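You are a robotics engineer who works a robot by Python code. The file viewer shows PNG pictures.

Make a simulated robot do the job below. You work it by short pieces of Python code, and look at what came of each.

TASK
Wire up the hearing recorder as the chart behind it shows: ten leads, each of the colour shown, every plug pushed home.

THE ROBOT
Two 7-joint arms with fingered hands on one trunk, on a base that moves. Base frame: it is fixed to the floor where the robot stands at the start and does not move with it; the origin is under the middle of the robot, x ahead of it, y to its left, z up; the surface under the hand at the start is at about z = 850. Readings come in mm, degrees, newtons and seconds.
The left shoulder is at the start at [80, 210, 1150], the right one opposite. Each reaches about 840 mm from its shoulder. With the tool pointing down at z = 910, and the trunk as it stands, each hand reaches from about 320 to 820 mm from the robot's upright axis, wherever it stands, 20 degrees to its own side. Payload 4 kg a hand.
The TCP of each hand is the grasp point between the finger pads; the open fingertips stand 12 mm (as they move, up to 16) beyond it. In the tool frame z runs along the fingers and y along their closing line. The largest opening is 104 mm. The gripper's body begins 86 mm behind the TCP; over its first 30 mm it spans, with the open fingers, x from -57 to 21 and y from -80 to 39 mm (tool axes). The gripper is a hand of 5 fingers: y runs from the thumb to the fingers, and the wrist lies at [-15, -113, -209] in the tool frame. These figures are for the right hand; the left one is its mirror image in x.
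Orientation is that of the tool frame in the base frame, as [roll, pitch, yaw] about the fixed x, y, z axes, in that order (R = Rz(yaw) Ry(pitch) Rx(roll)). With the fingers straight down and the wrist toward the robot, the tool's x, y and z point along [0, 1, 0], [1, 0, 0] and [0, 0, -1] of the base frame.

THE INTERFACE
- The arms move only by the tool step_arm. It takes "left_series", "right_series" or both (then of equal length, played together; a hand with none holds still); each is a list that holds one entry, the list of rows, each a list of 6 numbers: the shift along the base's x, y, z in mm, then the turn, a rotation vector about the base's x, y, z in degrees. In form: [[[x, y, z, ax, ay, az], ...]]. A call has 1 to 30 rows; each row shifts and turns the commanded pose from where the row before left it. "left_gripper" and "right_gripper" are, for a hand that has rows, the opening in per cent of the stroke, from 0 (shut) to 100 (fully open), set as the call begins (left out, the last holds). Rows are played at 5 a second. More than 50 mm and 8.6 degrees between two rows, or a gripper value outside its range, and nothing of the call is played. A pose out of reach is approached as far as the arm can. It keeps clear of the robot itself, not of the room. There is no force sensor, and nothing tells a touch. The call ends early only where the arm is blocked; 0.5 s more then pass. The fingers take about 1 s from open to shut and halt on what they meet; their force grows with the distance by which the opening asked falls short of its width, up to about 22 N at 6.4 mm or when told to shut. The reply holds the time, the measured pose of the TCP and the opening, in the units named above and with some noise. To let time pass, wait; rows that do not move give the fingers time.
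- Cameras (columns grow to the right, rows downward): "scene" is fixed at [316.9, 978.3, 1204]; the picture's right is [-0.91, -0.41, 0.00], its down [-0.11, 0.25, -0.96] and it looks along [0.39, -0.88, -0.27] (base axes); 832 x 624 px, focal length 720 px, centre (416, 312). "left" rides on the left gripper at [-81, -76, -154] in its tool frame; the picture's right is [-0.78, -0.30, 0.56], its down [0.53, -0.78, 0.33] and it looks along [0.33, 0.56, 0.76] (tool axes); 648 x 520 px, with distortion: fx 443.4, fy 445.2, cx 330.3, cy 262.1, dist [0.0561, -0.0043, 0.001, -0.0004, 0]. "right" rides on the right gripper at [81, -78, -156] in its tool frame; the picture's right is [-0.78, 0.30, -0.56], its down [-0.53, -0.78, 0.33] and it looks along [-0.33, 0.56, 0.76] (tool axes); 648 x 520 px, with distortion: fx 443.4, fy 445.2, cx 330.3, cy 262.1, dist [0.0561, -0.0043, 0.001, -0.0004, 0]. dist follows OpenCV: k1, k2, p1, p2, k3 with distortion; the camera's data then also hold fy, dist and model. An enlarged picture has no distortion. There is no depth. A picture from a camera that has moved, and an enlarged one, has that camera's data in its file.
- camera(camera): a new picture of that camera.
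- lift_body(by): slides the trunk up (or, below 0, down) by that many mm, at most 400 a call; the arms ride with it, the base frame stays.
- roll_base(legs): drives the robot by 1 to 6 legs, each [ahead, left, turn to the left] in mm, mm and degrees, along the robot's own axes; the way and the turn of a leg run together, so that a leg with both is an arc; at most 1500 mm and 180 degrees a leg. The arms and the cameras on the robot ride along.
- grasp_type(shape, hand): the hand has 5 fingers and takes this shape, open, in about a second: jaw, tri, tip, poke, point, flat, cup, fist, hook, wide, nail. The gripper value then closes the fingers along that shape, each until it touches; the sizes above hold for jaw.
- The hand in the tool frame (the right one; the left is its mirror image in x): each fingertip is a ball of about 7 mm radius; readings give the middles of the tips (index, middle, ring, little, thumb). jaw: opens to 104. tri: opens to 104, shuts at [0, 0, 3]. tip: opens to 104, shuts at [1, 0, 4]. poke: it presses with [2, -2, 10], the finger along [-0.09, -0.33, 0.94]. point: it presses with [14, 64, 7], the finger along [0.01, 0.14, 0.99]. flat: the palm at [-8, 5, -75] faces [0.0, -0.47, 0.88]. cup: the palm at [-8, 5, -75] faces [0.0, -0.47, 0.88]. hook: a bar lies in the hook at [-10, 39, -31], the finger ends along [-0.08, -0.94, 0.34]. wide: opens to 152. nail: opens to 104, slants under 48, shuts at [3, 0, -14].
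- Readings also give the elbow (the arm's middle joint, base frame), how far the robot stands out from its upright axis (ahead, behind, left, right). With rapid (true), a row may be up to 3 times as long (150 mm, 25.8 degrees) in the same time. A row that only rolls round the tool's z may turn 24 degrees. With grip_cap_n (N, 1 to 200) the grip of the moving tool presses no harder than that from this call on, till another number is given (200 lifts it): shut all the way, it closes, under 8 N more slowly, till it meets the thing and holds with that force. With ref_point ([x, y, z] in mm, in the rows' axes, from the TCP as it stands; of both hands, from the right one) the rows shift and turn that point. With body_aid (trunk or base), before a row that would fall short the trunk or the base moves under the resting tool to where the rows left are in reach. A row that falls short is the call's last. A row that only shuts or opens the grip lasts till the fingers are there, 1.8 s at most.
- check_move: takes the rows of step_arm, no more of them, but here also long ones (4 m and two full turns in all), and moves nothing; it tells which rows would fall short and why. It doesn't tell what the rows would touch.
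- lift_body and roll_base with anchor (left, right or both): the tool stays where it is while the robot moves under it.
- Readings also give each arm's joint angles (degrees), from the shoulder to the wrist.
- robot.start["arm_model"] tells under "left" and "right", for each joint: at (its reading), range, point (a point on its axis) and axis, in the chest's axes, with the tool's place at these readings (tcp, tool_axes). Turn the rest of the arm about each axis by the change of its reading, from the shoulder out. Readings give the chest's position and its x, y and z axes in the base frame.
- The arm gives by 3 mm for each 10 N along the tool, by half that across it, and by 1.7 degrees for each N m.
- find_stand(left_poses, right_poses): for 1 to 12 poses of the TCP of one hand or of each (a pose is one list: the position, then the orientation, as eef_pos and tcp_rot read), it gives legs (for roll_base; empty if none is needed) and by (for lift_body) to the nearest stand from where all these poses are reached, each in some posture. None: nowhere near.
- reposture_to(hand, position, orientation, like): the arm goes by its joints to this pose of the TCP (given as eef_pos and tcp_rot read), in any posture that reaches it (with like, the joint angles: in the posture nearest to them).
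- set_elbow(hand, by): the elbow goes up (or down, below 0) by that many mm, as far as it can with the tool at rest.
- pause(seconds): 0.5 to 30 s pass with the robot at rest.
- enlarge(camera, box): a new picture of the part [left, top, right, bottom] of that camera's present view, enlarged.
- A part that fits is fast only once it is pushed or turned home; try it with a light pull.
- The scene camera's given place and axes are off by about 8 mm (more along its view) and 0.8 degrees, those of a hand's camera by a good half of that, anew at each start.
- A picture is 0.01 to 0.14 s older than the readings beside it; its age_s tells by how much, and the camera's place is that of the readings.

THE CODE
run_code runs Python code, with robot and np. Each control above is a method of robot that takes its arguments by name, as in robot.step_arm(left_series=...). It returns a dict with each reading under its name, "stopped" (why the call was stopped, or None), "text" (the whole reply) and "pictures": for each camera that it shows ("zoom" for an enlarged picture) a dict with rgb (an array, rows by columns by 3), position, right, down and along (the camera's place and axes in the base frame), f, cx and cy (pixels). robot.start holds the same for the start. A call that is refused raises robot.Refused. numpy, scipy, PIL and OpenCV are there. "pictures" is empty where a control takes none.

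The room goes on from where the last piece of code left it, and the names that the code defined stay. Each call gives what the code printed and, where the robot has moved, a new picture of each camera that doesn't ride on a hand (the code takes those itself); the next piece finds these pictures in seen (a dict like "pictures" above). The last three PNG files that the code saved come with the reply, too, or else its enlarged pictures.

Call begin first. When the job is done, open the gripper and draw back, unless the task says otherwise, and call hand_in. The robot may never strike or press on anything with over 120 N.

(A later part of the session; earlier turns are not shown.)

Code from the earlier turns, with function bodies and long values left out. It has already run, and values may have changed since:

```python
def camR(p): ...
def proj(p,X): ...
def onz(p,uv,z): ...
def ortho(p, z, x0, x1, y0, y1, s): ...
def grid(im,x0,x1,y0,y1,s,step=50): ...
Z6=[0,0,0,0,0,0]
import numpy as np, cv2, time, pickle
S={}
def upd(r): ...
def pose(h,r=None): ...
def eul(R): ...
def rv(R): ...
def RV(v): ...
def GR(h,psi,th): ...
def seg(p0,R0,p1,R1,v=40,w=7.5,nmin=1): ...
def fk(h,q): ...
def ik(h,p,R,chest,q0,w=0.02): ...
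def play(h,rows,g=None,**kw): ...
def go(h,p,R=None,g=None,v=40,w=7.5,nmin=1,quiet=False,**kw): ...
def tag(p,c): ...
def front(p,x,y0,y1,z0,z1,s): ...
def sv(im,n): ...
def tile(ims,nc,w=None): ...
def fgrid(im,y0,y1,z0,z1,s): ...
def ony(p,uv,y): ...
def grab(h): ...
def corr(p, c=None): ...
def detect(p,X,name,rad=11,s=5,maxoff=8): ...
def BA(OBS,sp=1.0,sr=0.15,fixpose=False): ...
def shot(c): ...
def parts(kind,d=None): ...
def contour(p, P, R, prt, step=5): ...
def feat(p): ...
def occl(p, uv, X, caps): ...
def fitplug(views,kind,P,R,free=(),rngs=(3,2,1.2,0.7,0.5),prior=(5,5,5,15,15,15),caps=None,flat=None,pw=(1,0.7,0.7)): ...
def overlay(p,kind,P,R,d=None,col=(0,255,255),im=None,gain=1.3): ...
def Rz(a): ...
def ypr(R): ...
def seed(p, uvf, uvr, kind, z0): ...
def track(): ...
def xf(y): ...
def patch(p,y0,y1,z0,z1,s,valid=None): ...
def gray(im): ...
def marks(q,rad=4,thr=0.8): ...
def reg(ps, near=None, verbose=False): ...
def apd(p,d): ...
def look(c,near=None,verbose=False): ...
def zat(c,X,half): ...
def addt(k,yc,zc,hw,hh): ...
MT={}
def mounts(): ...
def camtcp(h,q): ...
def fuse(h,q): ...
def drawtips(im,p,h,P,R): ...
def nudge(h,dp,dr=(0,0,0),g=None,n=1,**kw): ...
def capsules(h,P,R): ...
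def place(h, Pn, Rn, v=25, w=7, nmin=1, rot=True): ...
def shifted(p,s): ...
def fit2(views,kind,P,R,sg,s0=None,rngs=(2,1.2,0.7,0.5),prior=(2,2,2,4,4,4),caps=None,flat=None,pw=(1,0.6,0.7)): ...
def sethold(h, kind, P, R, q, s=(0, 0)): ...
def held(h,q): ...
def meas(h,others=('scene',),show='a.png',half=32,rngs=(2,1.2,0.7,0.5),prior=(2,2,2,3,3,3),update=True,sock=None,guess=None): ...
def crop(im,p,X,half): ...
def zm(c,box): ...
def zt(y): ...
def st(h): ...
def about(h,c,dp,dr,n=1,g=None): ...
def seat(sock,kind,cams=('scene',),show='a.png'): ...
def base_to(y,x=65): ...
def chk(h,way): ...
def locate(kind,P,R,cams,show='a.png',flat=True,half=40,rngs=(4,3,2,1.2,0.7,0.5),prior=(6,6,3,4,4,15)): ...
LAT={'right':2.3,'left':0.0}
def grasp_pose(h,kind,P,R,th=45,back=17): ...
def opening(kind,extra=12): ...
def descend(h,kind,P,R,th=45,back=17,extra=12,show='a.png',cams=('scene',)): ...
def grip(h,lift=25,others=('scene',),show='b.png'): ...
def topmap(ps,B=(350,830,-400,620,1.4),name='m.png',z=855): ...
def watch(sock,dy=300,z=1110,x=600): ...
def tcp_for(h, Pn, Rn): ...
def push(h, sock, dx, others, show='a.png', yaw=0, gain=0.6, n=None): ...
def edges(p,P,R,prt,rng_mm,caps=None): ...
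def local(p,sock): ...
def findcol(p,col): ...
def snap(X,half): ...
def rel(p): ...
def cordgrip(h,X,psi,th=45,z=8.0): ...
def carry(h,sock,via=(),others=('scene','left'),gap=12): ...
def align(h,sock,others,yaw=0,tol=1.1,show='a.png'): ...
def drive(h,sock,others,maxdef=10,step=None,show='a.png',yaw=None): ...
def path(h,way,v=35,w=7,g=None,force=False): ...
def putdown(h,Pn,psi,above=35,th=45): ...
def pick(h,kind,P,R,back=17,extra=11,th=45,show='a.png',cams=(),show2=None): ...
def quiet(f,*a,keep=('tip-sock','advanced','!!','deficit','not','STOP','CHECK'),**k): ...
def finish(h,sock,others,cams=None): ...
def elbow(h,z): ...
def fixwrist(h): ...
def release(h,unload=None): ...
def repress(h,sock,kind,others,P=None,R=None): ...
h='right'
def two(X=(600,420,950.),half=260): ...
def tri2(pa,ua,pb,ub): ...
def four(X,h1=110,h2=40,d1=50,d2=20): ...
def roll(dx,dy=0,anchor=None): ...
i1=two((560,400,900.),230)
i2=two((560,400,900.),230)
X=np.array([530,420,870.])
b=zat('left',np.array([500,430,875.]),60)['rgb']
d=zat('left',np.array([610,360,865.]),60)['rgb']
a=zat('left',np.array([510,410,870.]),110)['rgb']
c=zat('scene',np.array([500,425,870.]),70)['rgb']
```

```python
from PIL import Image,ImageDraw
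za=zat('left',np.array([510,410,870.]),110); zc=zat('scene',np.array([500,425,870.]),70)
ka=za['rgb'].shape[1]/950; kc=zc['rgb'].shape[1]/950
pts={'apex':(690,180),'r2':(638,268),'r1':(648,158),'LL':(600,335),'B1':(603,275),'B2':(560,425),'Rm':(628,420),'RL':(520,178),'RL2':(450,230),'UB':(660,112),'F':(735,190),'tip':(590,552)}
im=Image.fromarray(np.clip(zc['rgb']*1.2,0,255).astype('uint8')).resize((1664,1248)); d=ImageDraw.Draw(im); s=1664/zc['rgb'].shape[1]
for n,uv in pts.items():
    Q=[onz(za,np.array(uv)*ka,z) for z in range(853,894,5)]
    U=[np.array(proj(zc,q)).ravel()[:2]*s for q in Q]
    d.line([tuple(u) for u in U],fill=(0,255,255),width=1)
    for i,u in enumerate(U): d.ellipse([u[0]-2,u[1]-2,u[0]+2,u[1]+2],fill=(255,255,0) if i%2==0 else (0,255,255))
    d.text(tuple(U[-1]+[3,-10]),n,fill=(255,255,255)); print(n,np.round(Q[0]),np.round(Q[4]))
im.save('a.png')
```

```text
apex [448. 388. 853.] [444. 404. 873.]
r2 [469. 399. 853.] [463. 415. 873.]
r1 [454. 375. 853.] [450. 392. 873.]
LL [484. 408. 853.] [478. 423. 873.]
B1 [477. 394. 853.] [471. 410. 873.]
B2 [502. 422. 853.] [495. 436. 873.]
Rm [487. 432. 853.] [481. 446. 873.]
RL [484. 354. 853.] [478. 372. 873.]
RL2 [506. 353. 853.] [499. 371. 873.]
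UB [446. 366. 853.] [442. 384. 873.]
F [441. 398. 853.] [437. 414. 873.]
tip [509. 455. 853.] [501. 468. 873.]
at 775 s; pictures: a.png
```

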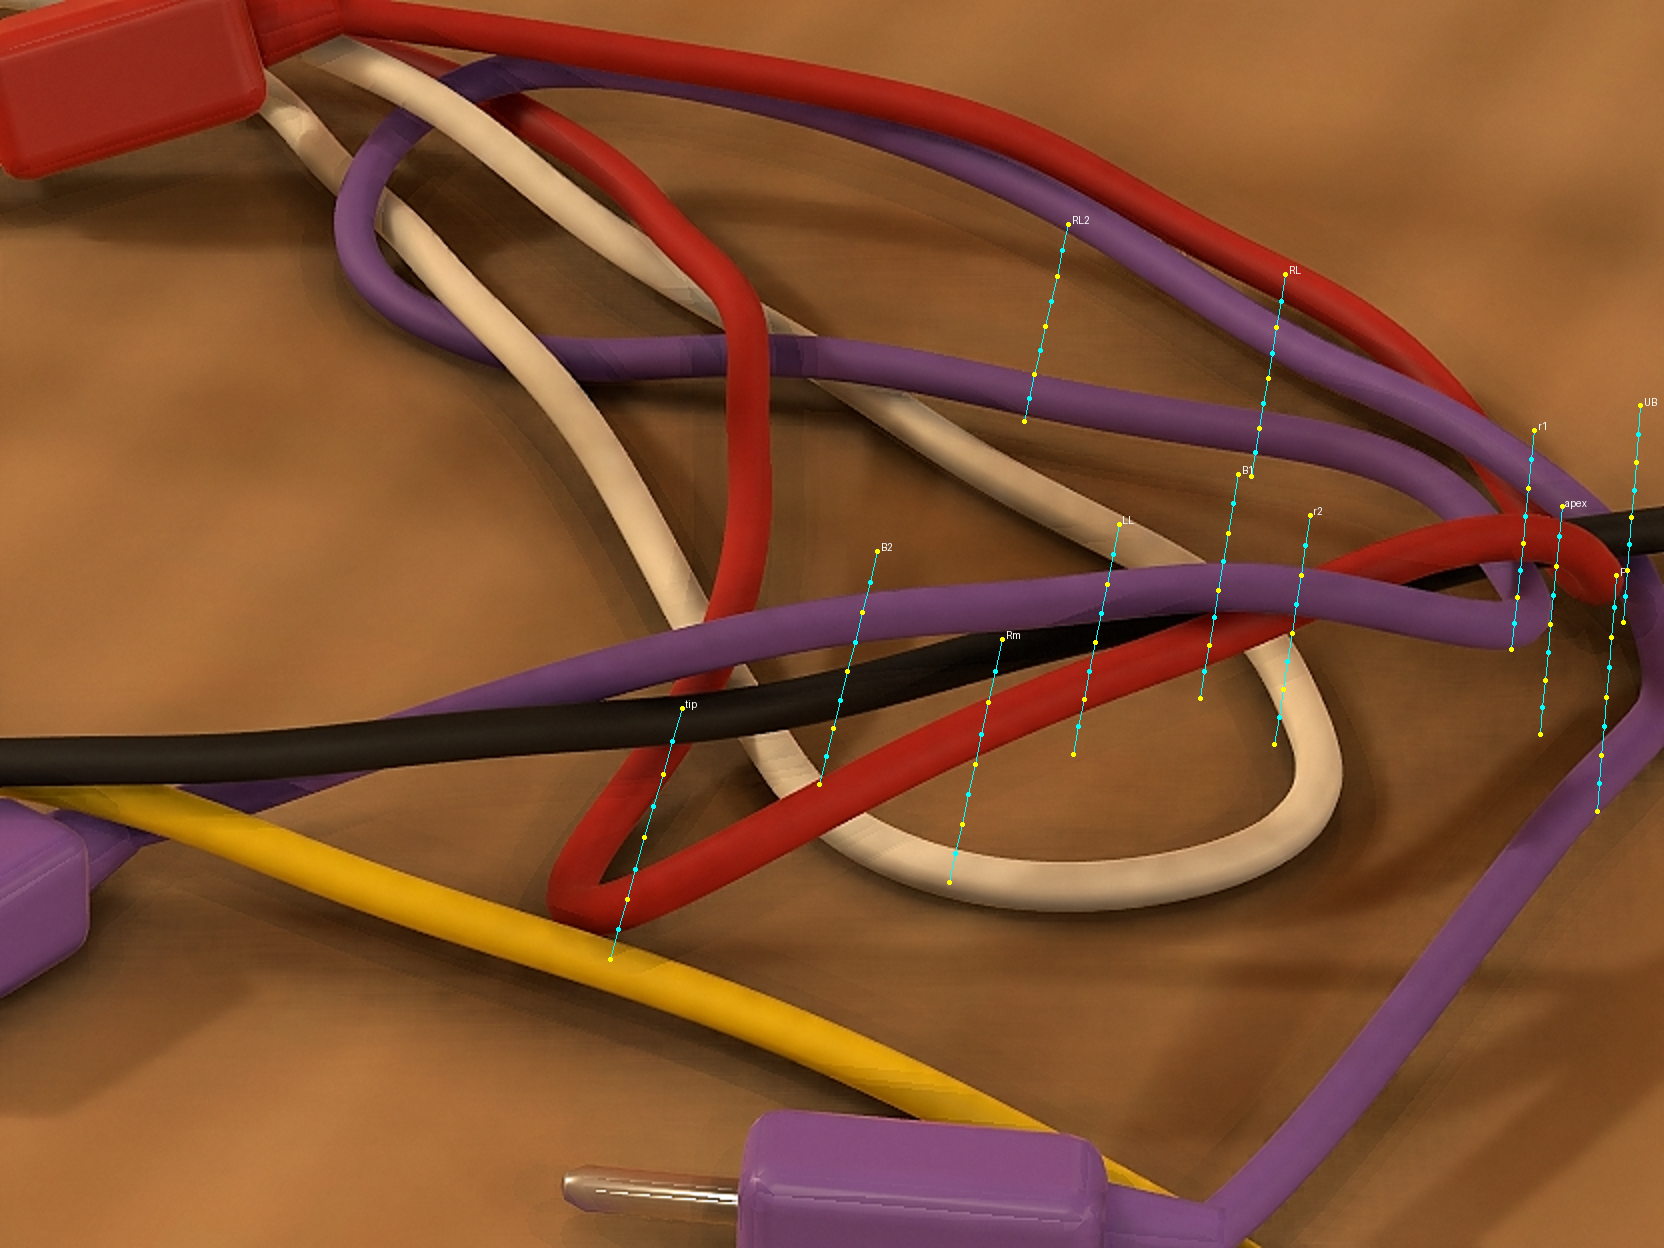

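```python
from scipy.spatial.transform import Rotation as Rot
def campose(h,C,target,psi=0):
    G=GR(h,psi,0); a=G@MT[h][1][:,2]; d=np.array(target,float)-C; d/=np.linalg.norm(d)
    ax=np.cross(a,d); R=Rot.from_rotvec(ax/np.linalg.norm(ax)*np.arccos(a@d)).as_matrix()@G
    return np.array(C,float)-R@MT[h][0],R
print(MT['left'])
Tt,Gt=campose('left',np.array([490,450,1210.]),[530,420,855])
print(Tt,Gt)
print(chk('left',[(Tt,Gt)]))
```

```text
(array([ -84.01,  -82.58, -165.24]), array([[-0.78,  0.53,  0.34],
       [-0.29, -0.78,  0.56],
       [ 0.56,  0.34,  0.76]]))
[ 524.99  466.74 1010.81] [[ 0.96 -0.03 -0.26]
 [ 0.1  -0.87  0.48]
 [-0.24 -0.49 -0.83]]
True
at 775 s; pictures: scene
```

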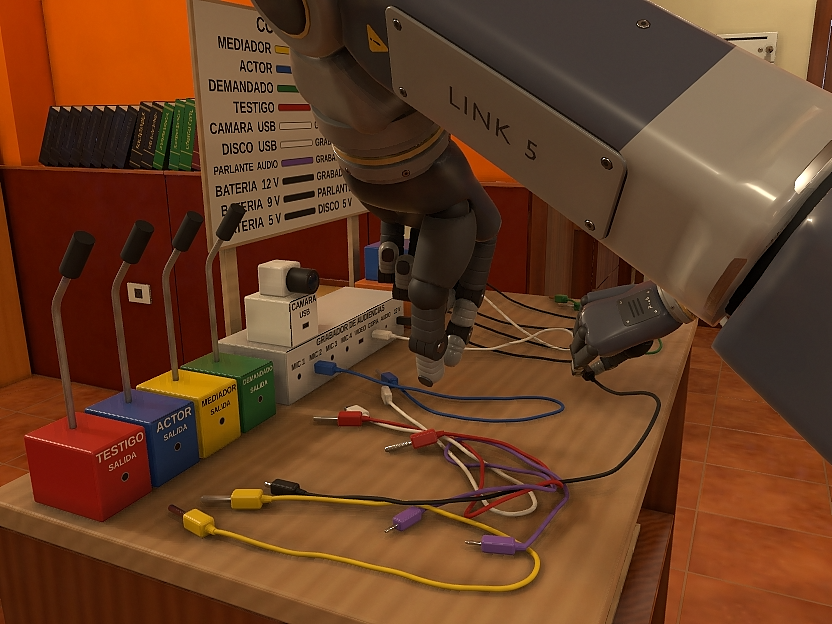

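```python
Tt,Gt=campose('left',np.array([500,440,1220.]),[560,440,855])
path('left',[(Tt,Gt)])
pt=look('left',verbose=True); zt_=zat('left',np.array([510,400,865.]),130)
topmap([zt_],B=(400,650,280,530,4),z=868)
sv(pt['rgb'],'a.png'); print(pt['position'])
```

```text
left at [ 543.1  474.  1024.5] err [-0.69  0.1  -0.27] [ 0.11 -0.19  0.17] elbow [361.1, 624.4, 1195.9] q [  13.   92.  -76.   45.   90. -108.  -48.]
[ 499.23  441.09 1219.16]
at 777 s; pictures: scene, m.png, a.png
```

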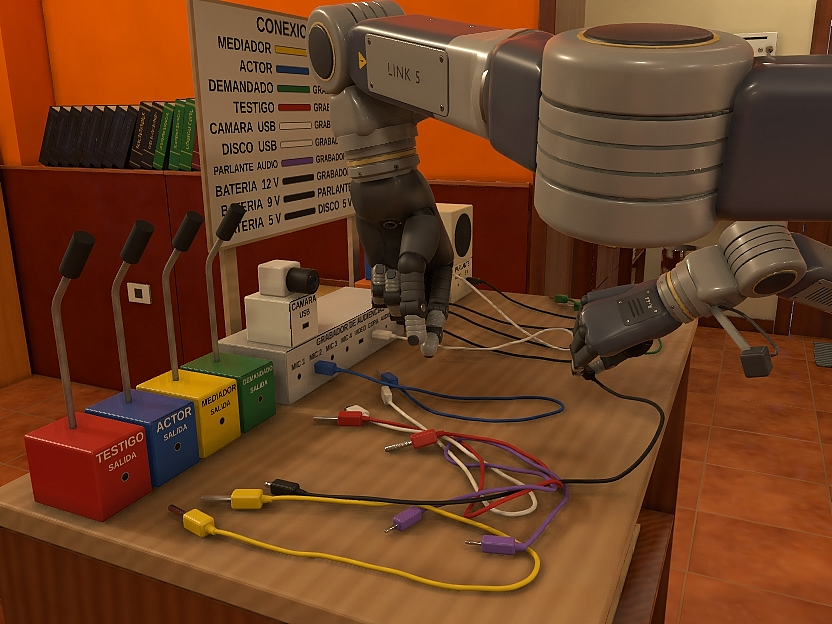

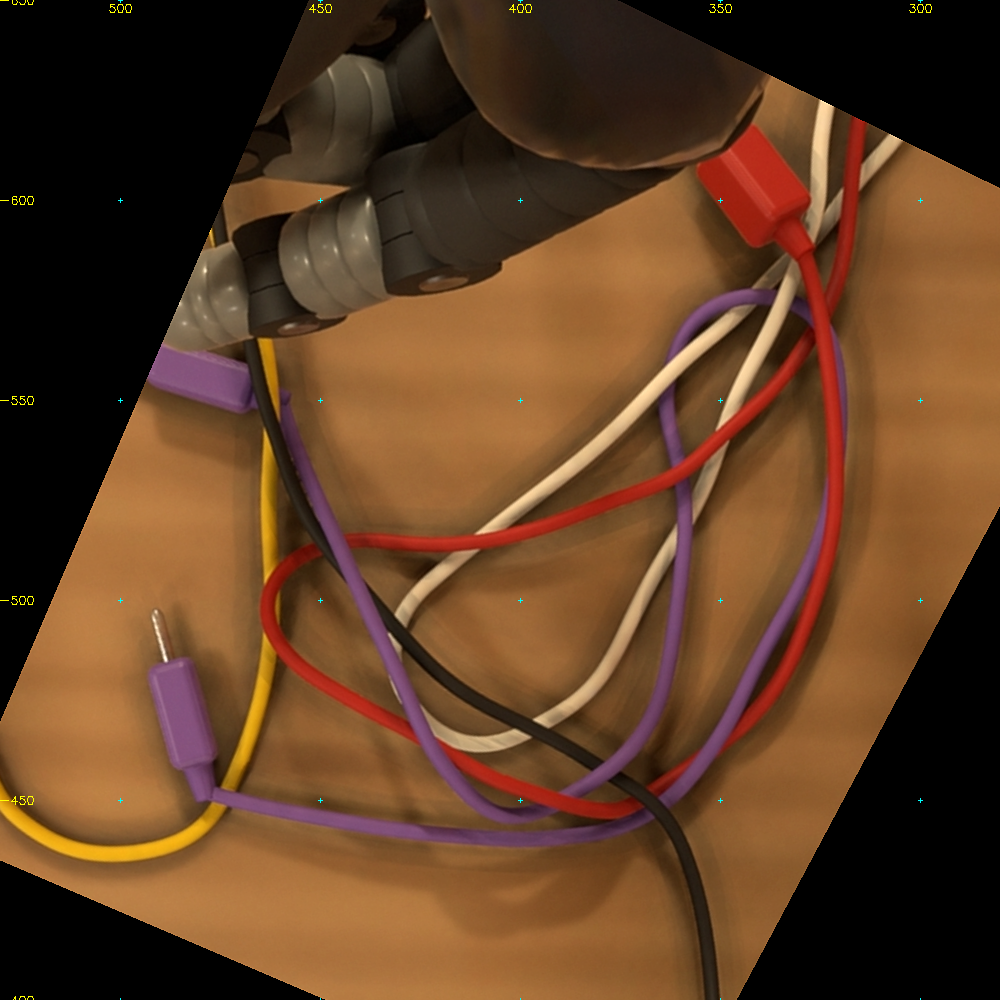

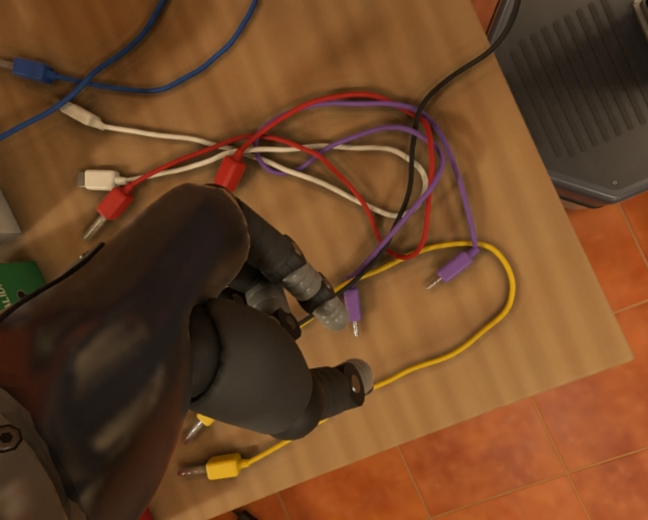

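```python
X=np.array([512,447,868.])
a=zat('left',X,35)['rgb']; c=zat('scene',X,35)['rgb']; X=np.array([455,380,870.]); b=zat('left',X,35)['rgb']; d=zat('scene',X,35)['rgb']
sv(tile([np.clip(i*1.3,0,255).astype('uint8') for i in (a,c,b,d)],2,700),'a.png')
```

```text
at 777 s; pictures: a.png
```

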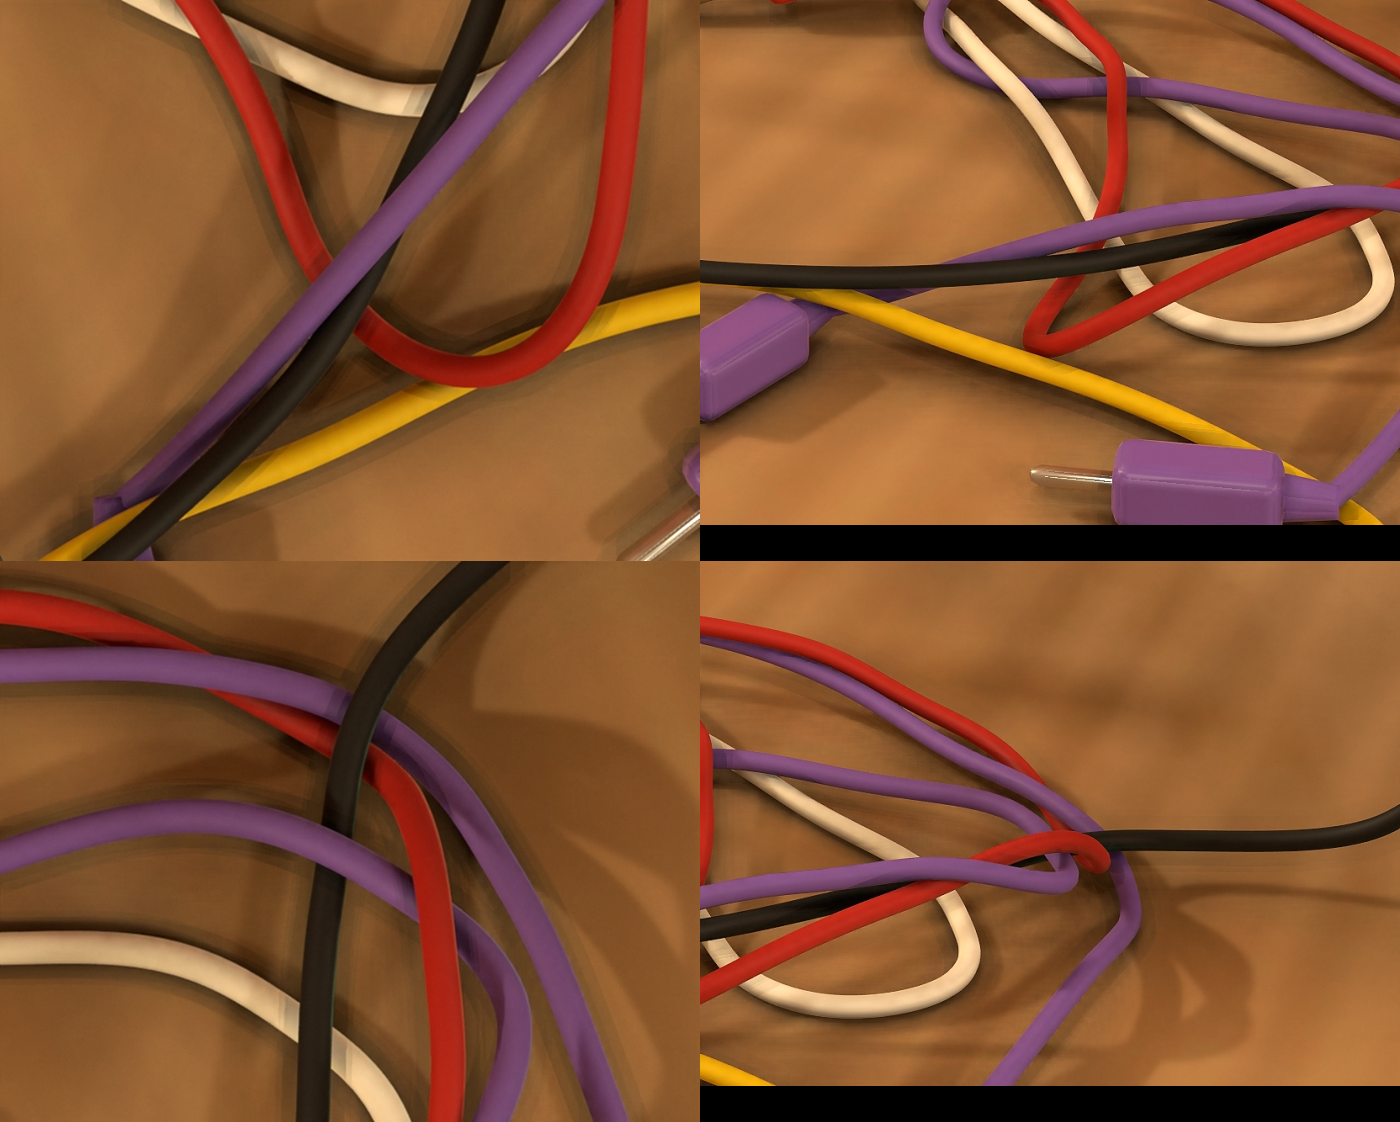

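```python
path('left',[(np.array([620,560,1080.]),GR('left',0,20))])
nudge(h,[0,0,40],n=3)
roll(-140,-30,'right')
elbow(h,1100)
path('left',[(np.array([500,560,1070.]),GR('left',0,12))])
def tw2(X=(530,430,870.),h1=130,h2=110):
    look('left'); return tile([np.clip(zat('left',np.array(X),h1)['rgb']*1.2,0,255).astype('uint8'),snap(np.array(X),h2)],2,800)
path(h,[(np.array([390,90,975.]),GR(h,-40,40))],v=12)
i1=tw2()
path(h,[(np.array([370,25,1000.]),GR(h,-40,40))],v=8)
i2=tw2()
sv(np.vstack([np.array(i1),np.array(i2)]),'a.png')
```

```text
left at [ 619.2  558.1 1081.3] err [-0.8 -1.9  1.3] [-0.09 -0.1  -0.53] elbow [296.2, 737.8, 1154.0] q [ 38.  85. -56.  55.  98. -88. -81.]
base [-150.0, 295.2, -0.0] None R [472.1, 151.5, 939.8] L [478.8, 527.8, 1081.1]
elbow [161.8, -87.9, 1097.4] [ 34.  72. -92.  93.  19. -68.  16.]
left at [ 500.9  562.  1069.5] err [ 0.9  2.  -0.5] [-0.29  0.1  -0.16] elbow [182.5, 671.1, 1180.6] q [ 30.  91. -56.  30.  98. -97. -90.]
right at [389.5  87.5 975. ] err [-0.5 -2.5  0. ] [-0.23  0.2  -0.56] elbow [64.2, -173.2, 1116.9] q [ 60.  76. -92. 115.  36. -60.   2.]
right at [ 371.3   27.9 1000.4] err [1.3 2.9 0.4] [-0.01 -0.13  0.06] elbow [-0.6, -204.2, 1147.3] q [ 74.  82. -90. 118.  48. -53.  -9.]
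at 792 s; pictures: scene, a.png
```

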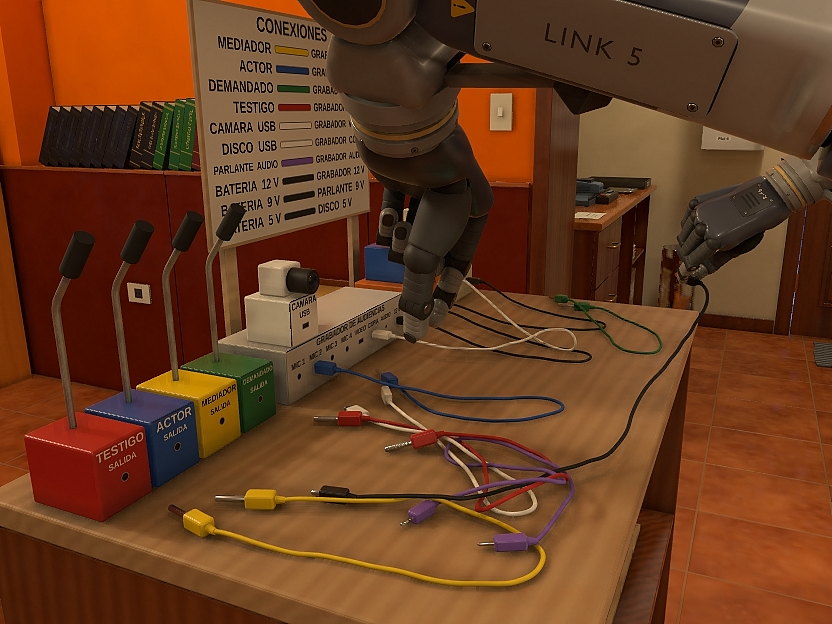

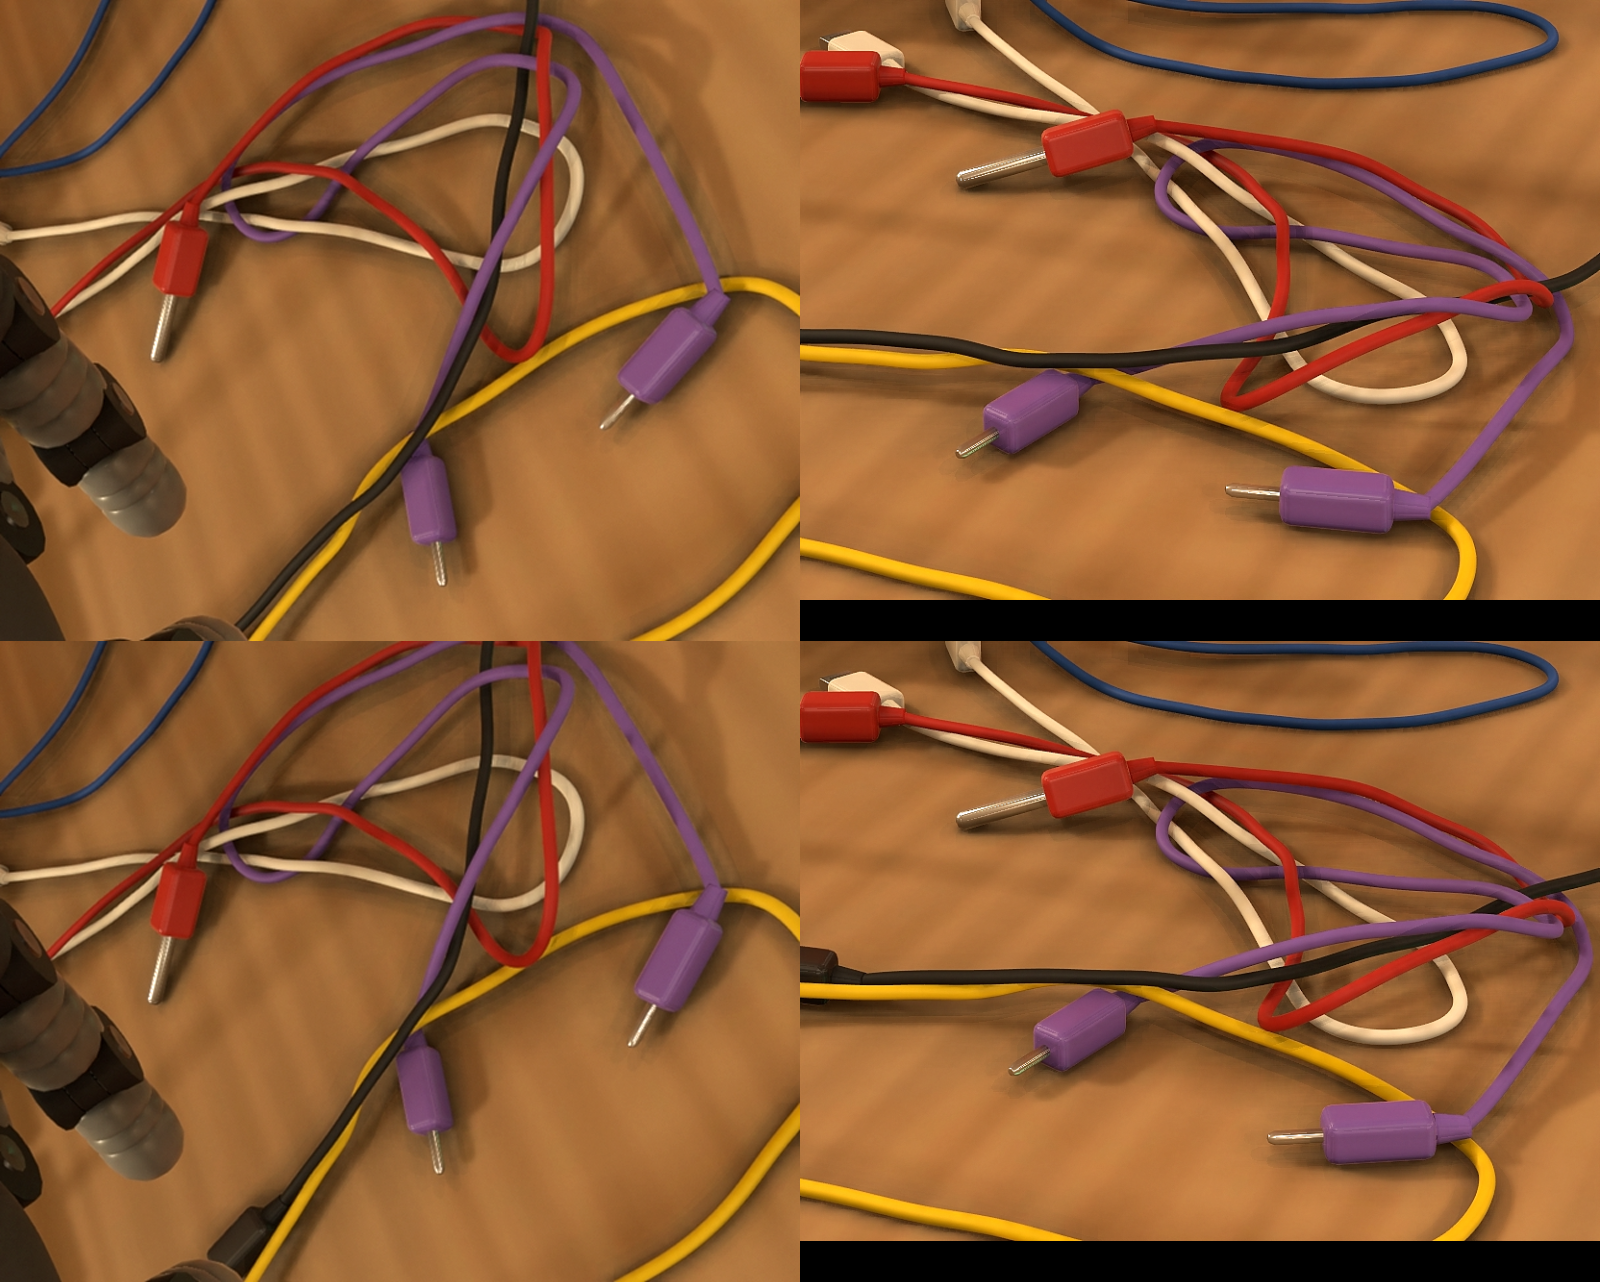

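```python
import cv2
def cmask(rgb,col):
    r,g,b=[cv2.GaussianBlur(rgb[...,i].astype(np.float32),(0,0),1.0)+1 for i in range(3)]
    if col=='purple': return (b/g>1.15)&(r/g>1.25)&(r/b<2.0)
    if col=='red': return (r/g>3.0)&(r/b>3)
    if col=='black': return (r<70)&(r/g<1.5)&(g<50)
    if col=='white': return (b/r>0.55)&(r>150)
    if col=='yellow': return (g/r>0.62)&(b/r<0.25)
    if col=='blue': return (b/r>1.1)
    if col=='green': return (g/r>1.0)
def cordpt(V,X0,psi,col,lat=12,dz=(-8,14)):
    n=Rz(psi)[:,1]; L,Z=np.meshgrid(np.arange(-lat,lat+.1,.25),np.arange(dz[0],dz[1]+.1,.25)); Q=np.array(X0,float)+L.reshape(-1,1)*n+Z.reshape(-1,1)*np.array([0,0,1.])
    sc=[]
    for v in V:
        dt=cv2.distanceTransform(cmask(v['rgb'],col).astype('uint8'),cv2.DIST_L2,5)
        D=Q-np.array(v['position']); zc=D@np.array(v['along']); u=v['cx']+v['f']*(D@np.array(v['right']))/zc; w=v['cy']+v['f']*(D@np.array(v['down']))/zc
        sc.append(cv2.remap(dt,u.astype('float32').reshape(-1,1),w.astype('float32').reshape(-1,1),cv2.INTER_LINEAR).ravel()*zc/v['f'])
    s=np.min(sc,0)+0.3*np.mean(sc,0); i=np.argmax(s); return Q[i],[round(float(x[i]),2) for x in sc]
def mark(v,Xs,gain=1.2):
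    im=np.clip(v['rgb']*gain,0,255).astype('uint8').copy()
    for X in Xs:
        u=np.array(proj(v,np.array(X,float))).ravel(); cv2.circle(im,(int(round(u[0])),int(round(u[1]))),3,(0,255,255),1)
    return im
look('left'); X0=np.array([470,360,862.])
V=[zat('left',X0,60),zat('scene',X0,60)]
Q=[]
for x in (460,468,476,484,492):
    q,s=cordpt(V,[x,360,862],-5,'purple',lat=10,dz=(-9,10)); Q.append(q); print(q,s)
sv(tile([mark(v,Q) for v in V],2,800),'a.png')
```

```text
[460.11 361.25 866.25] [2.1, 1.97]
[467.8  357.76 865.  ] [1.74, 1.76]
[475.65 356.02 863.5 ] [1.76, 1.77]
[483.59 355.27 862.  ] [1.79, 1.82]
[491.56 355.02 860.5 ] [1.78, 1.83]
at 792 s; pictures: a.png
```

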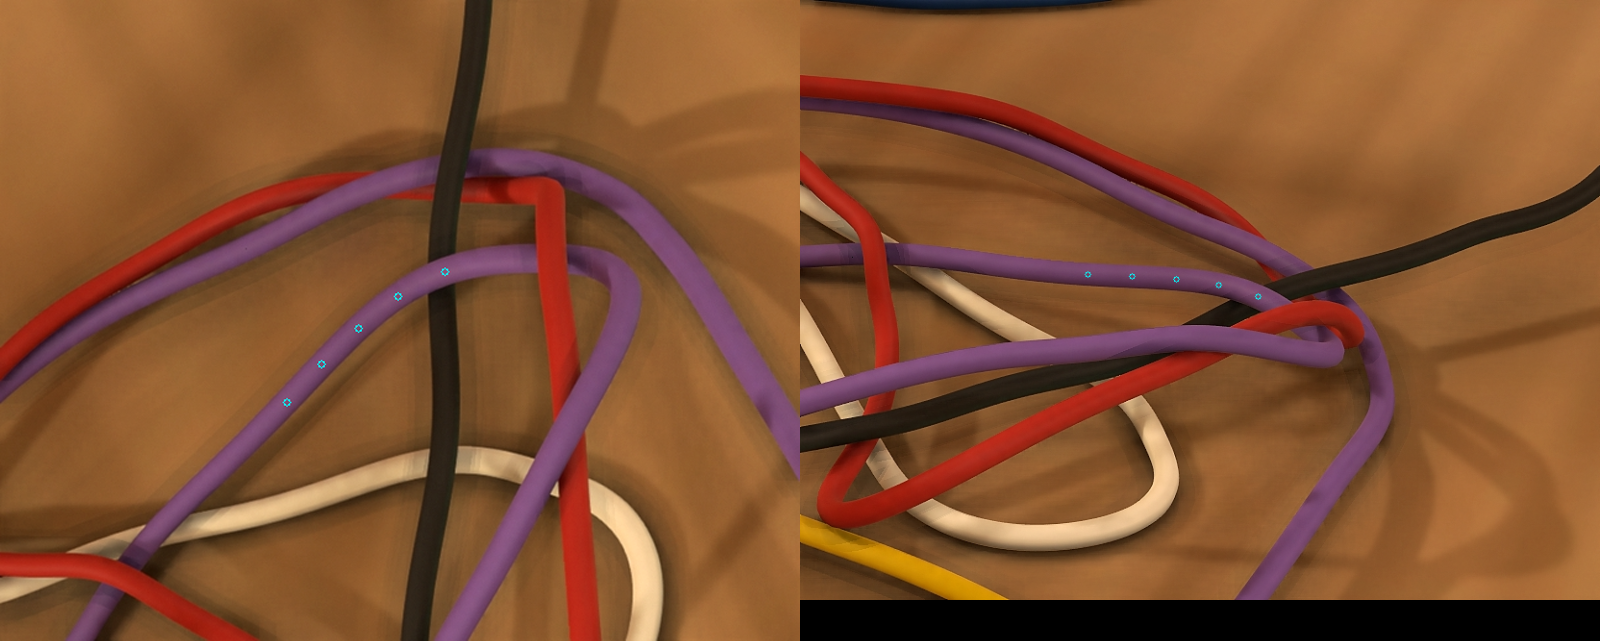

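```python
LAT['left']=2.3
X=np.array([484,355.3,861.0]); G=GR('left',-5,30); T=X-G[:,2]*3.2+G[:,1]*0.8
path('left',[(T+[-20,30,130],G),(T+[0,0,45],G)],v=25,g=10)
q=look('left',T,verbose=True); Pt,Rt=fuse('left',q); print(Pt-T,S['left_fingertips'])
V=[zat('left',X+[0,0,20],60),zat('scene',X+[0,0,20],60)]
Xc,s=cordpt(V,[484,355.3,862],-5,'purple',lat=6,dz=(-6,6)); print(Xc,s)
tips=[Pt+Rt@np.array(S['left_fingertips'][i]) for i in (0,4)]
sv(tile([mark(v,[Xc]+tips) for v in V],2,800),'a.png')
```

```text
left at [481.5 354.2 909. ] err [-0.84 -0.44  0.23] [-0.02 -0.2   0.3 ] elbow [157.0, 648.5, 1044.2] q [ 28.  63. -68.  69.  80. -58. -78.]
reg left [-0.06  0.01 -0.01 -0.01 -0.03 -0.02] ['lMIC1', 'sMIC1', 'lMIC2', 'lB5', 'lDUSB', 'lD5', 'tD2'] 0.09
[-0.28 -0.33 45.22] [[-0.7, 12.0, 4.5], [7.9, -3.3, -47.7], [25.6, -6.8, -54.7], [36.1, -8.0, -61.8], [-0.4, -13.3, 3.4]]
[484.17 357.29 862.75] [1.8, 1.75]
at 795 s; pictures: scene, a.png
```

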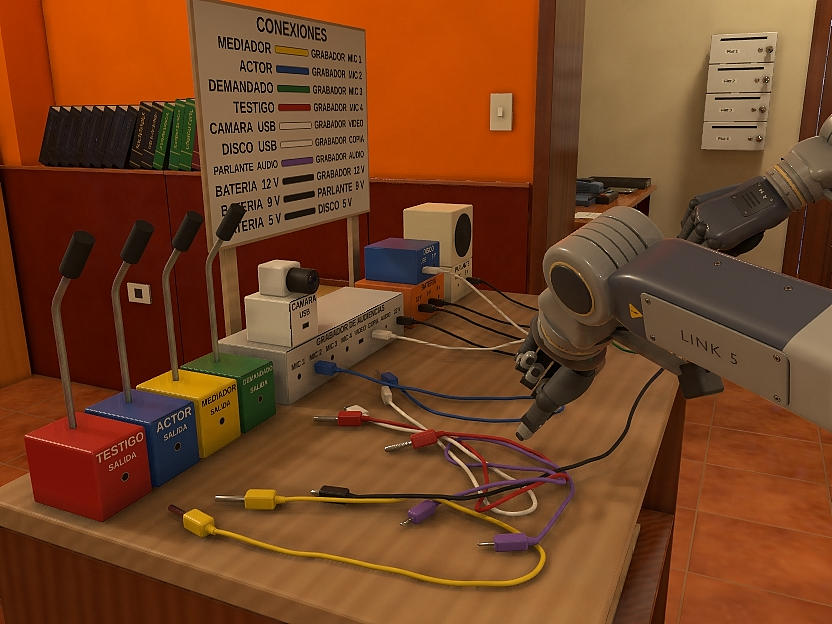

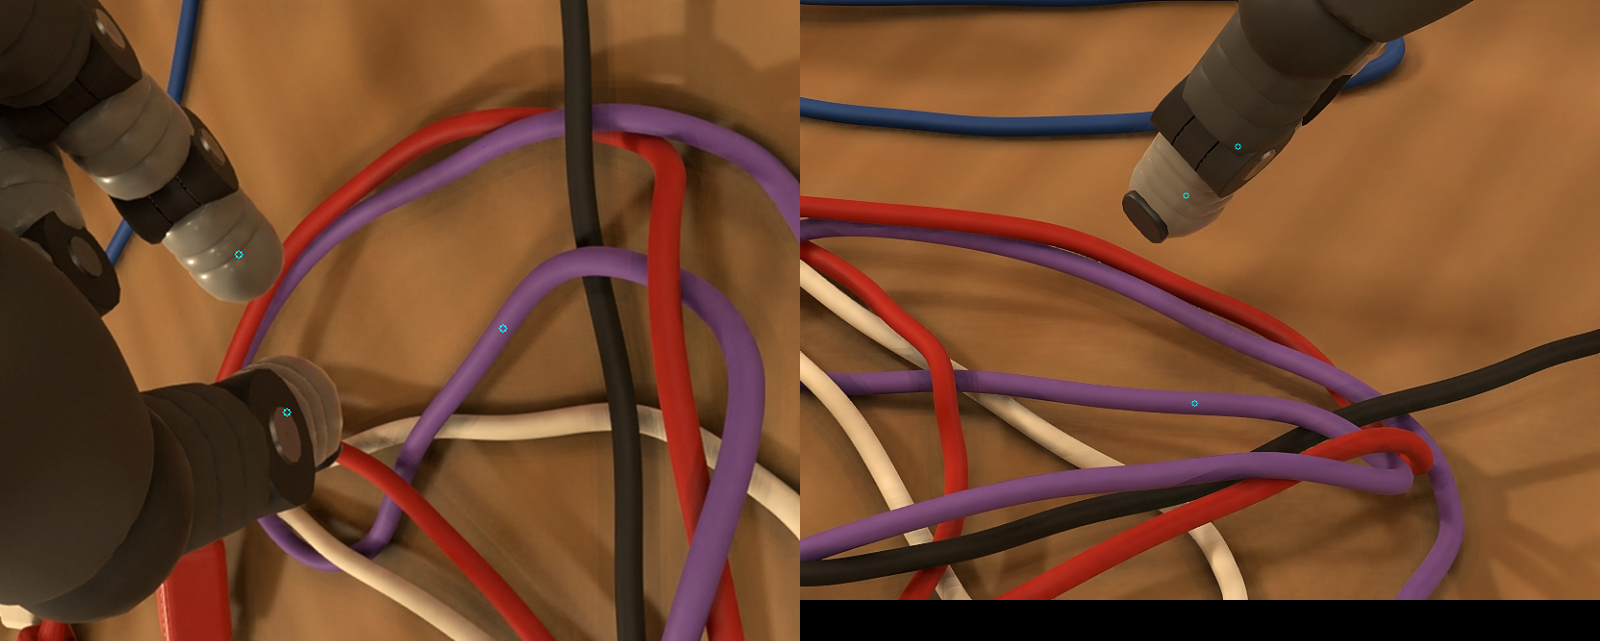

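```python
X=np.array([484.2,356.5,861.5]); T=X-G[:,2]*3.8+G[:,1]*0.8
nudge('left',T-Pt+[0,0,6],n=4)
q=look('left',T); Pt,Rt=fuse('left',q); print(Pt-T)
nudge('left',T-Pt,n=2)
i1=tile([np.clip(zat('left',X,50)['rgb']*1.2,0,255).astype('uint8'),snap(X,50)],2,700)
play('left',[Z6]*5,g=0,grip_cap_n=10); print(S['left_gripper_width'])
nudge('left',[0,8,35],n=5); print(S['left_gripper_width'])
look('left'); i2=tile([np.clip(zat('left',X+[0,30,15],85)['rgb']*1.2,0,255).astype('uint8'),snap(X+[20,50,15],100)],2,700)
sv(np.vstack([np.array(i1),np.array(i2)]),'a.png')
```

```text
[ 0.41 -0.22  6.98]
0.1
0.1
at 801 s; pictures: scene, a.png
```

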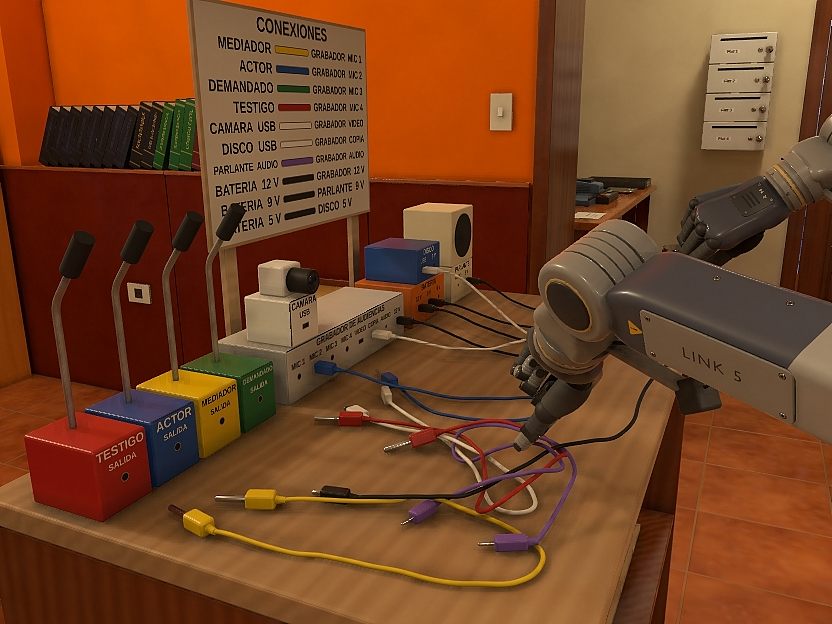

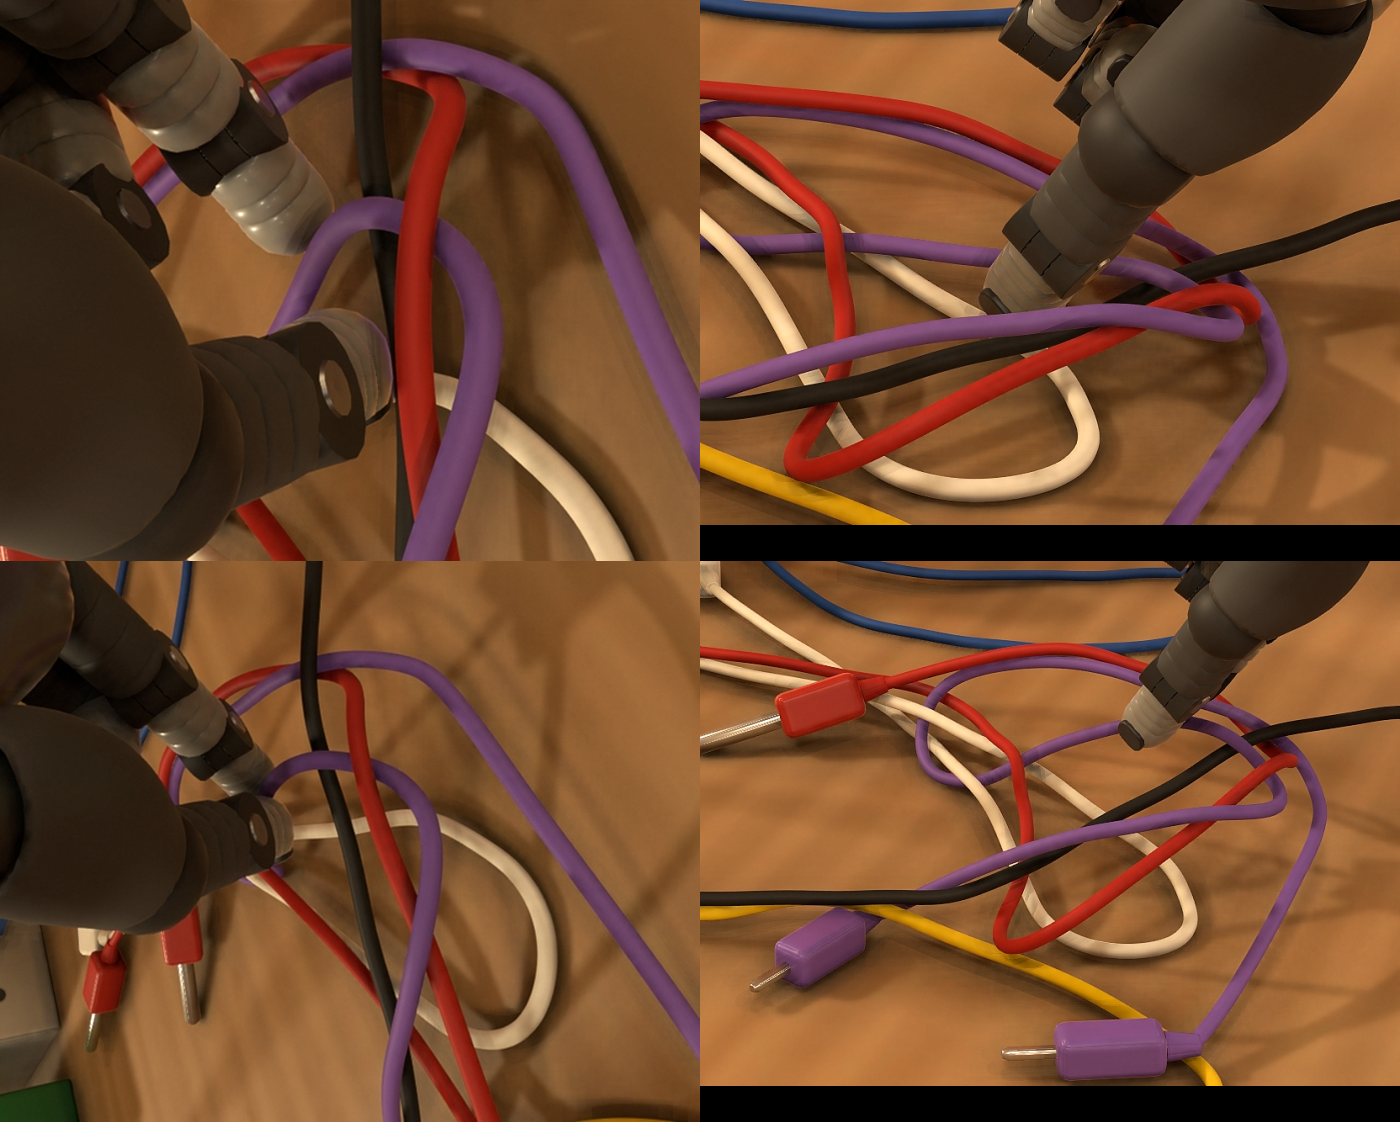

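```python
def tw3(X=(510,410,880.),h1=95,h2=115):
    look('left'); return tile([np.clip(zat('left',np.array([470,400,885.]),h1)['rgb']*1.2,0,255).astype('uint8'),snap(np.array(X),h2)],2,800)
path(h,[(np.array([360,-35,950.]),GR(h,-40,40))],v=8)
i1=tw3((530,430,880.),h2=125)
path(h,[(np.array([350,-75,950.]),GR(h,-40,40))],v=6)
i2=tw3((530,430,880.),h2=125)
sv(np.vstack([np.array(i1),np.array(i2)]),'a.png')
```

```text
right at [359.5 -34.2 948.9] err [-0.5  0.8 -1.1] [ 0.06 -0.05 -0.04] elbow [-60.2, -204.9, 1127.9] q [ 86.  77. -98. 114.  50. -40. -22.]
right at [349.9 -76.5 951.7] err [-0.1 -1.5  1.7] [ 0.06 -0.05 -0.04] elbow [-88.1, -210.4, 1152.9] q [  91.   83. -100.  111.   62.  -32.  -32.]
at 809 s; pictures: scene, a.png
```

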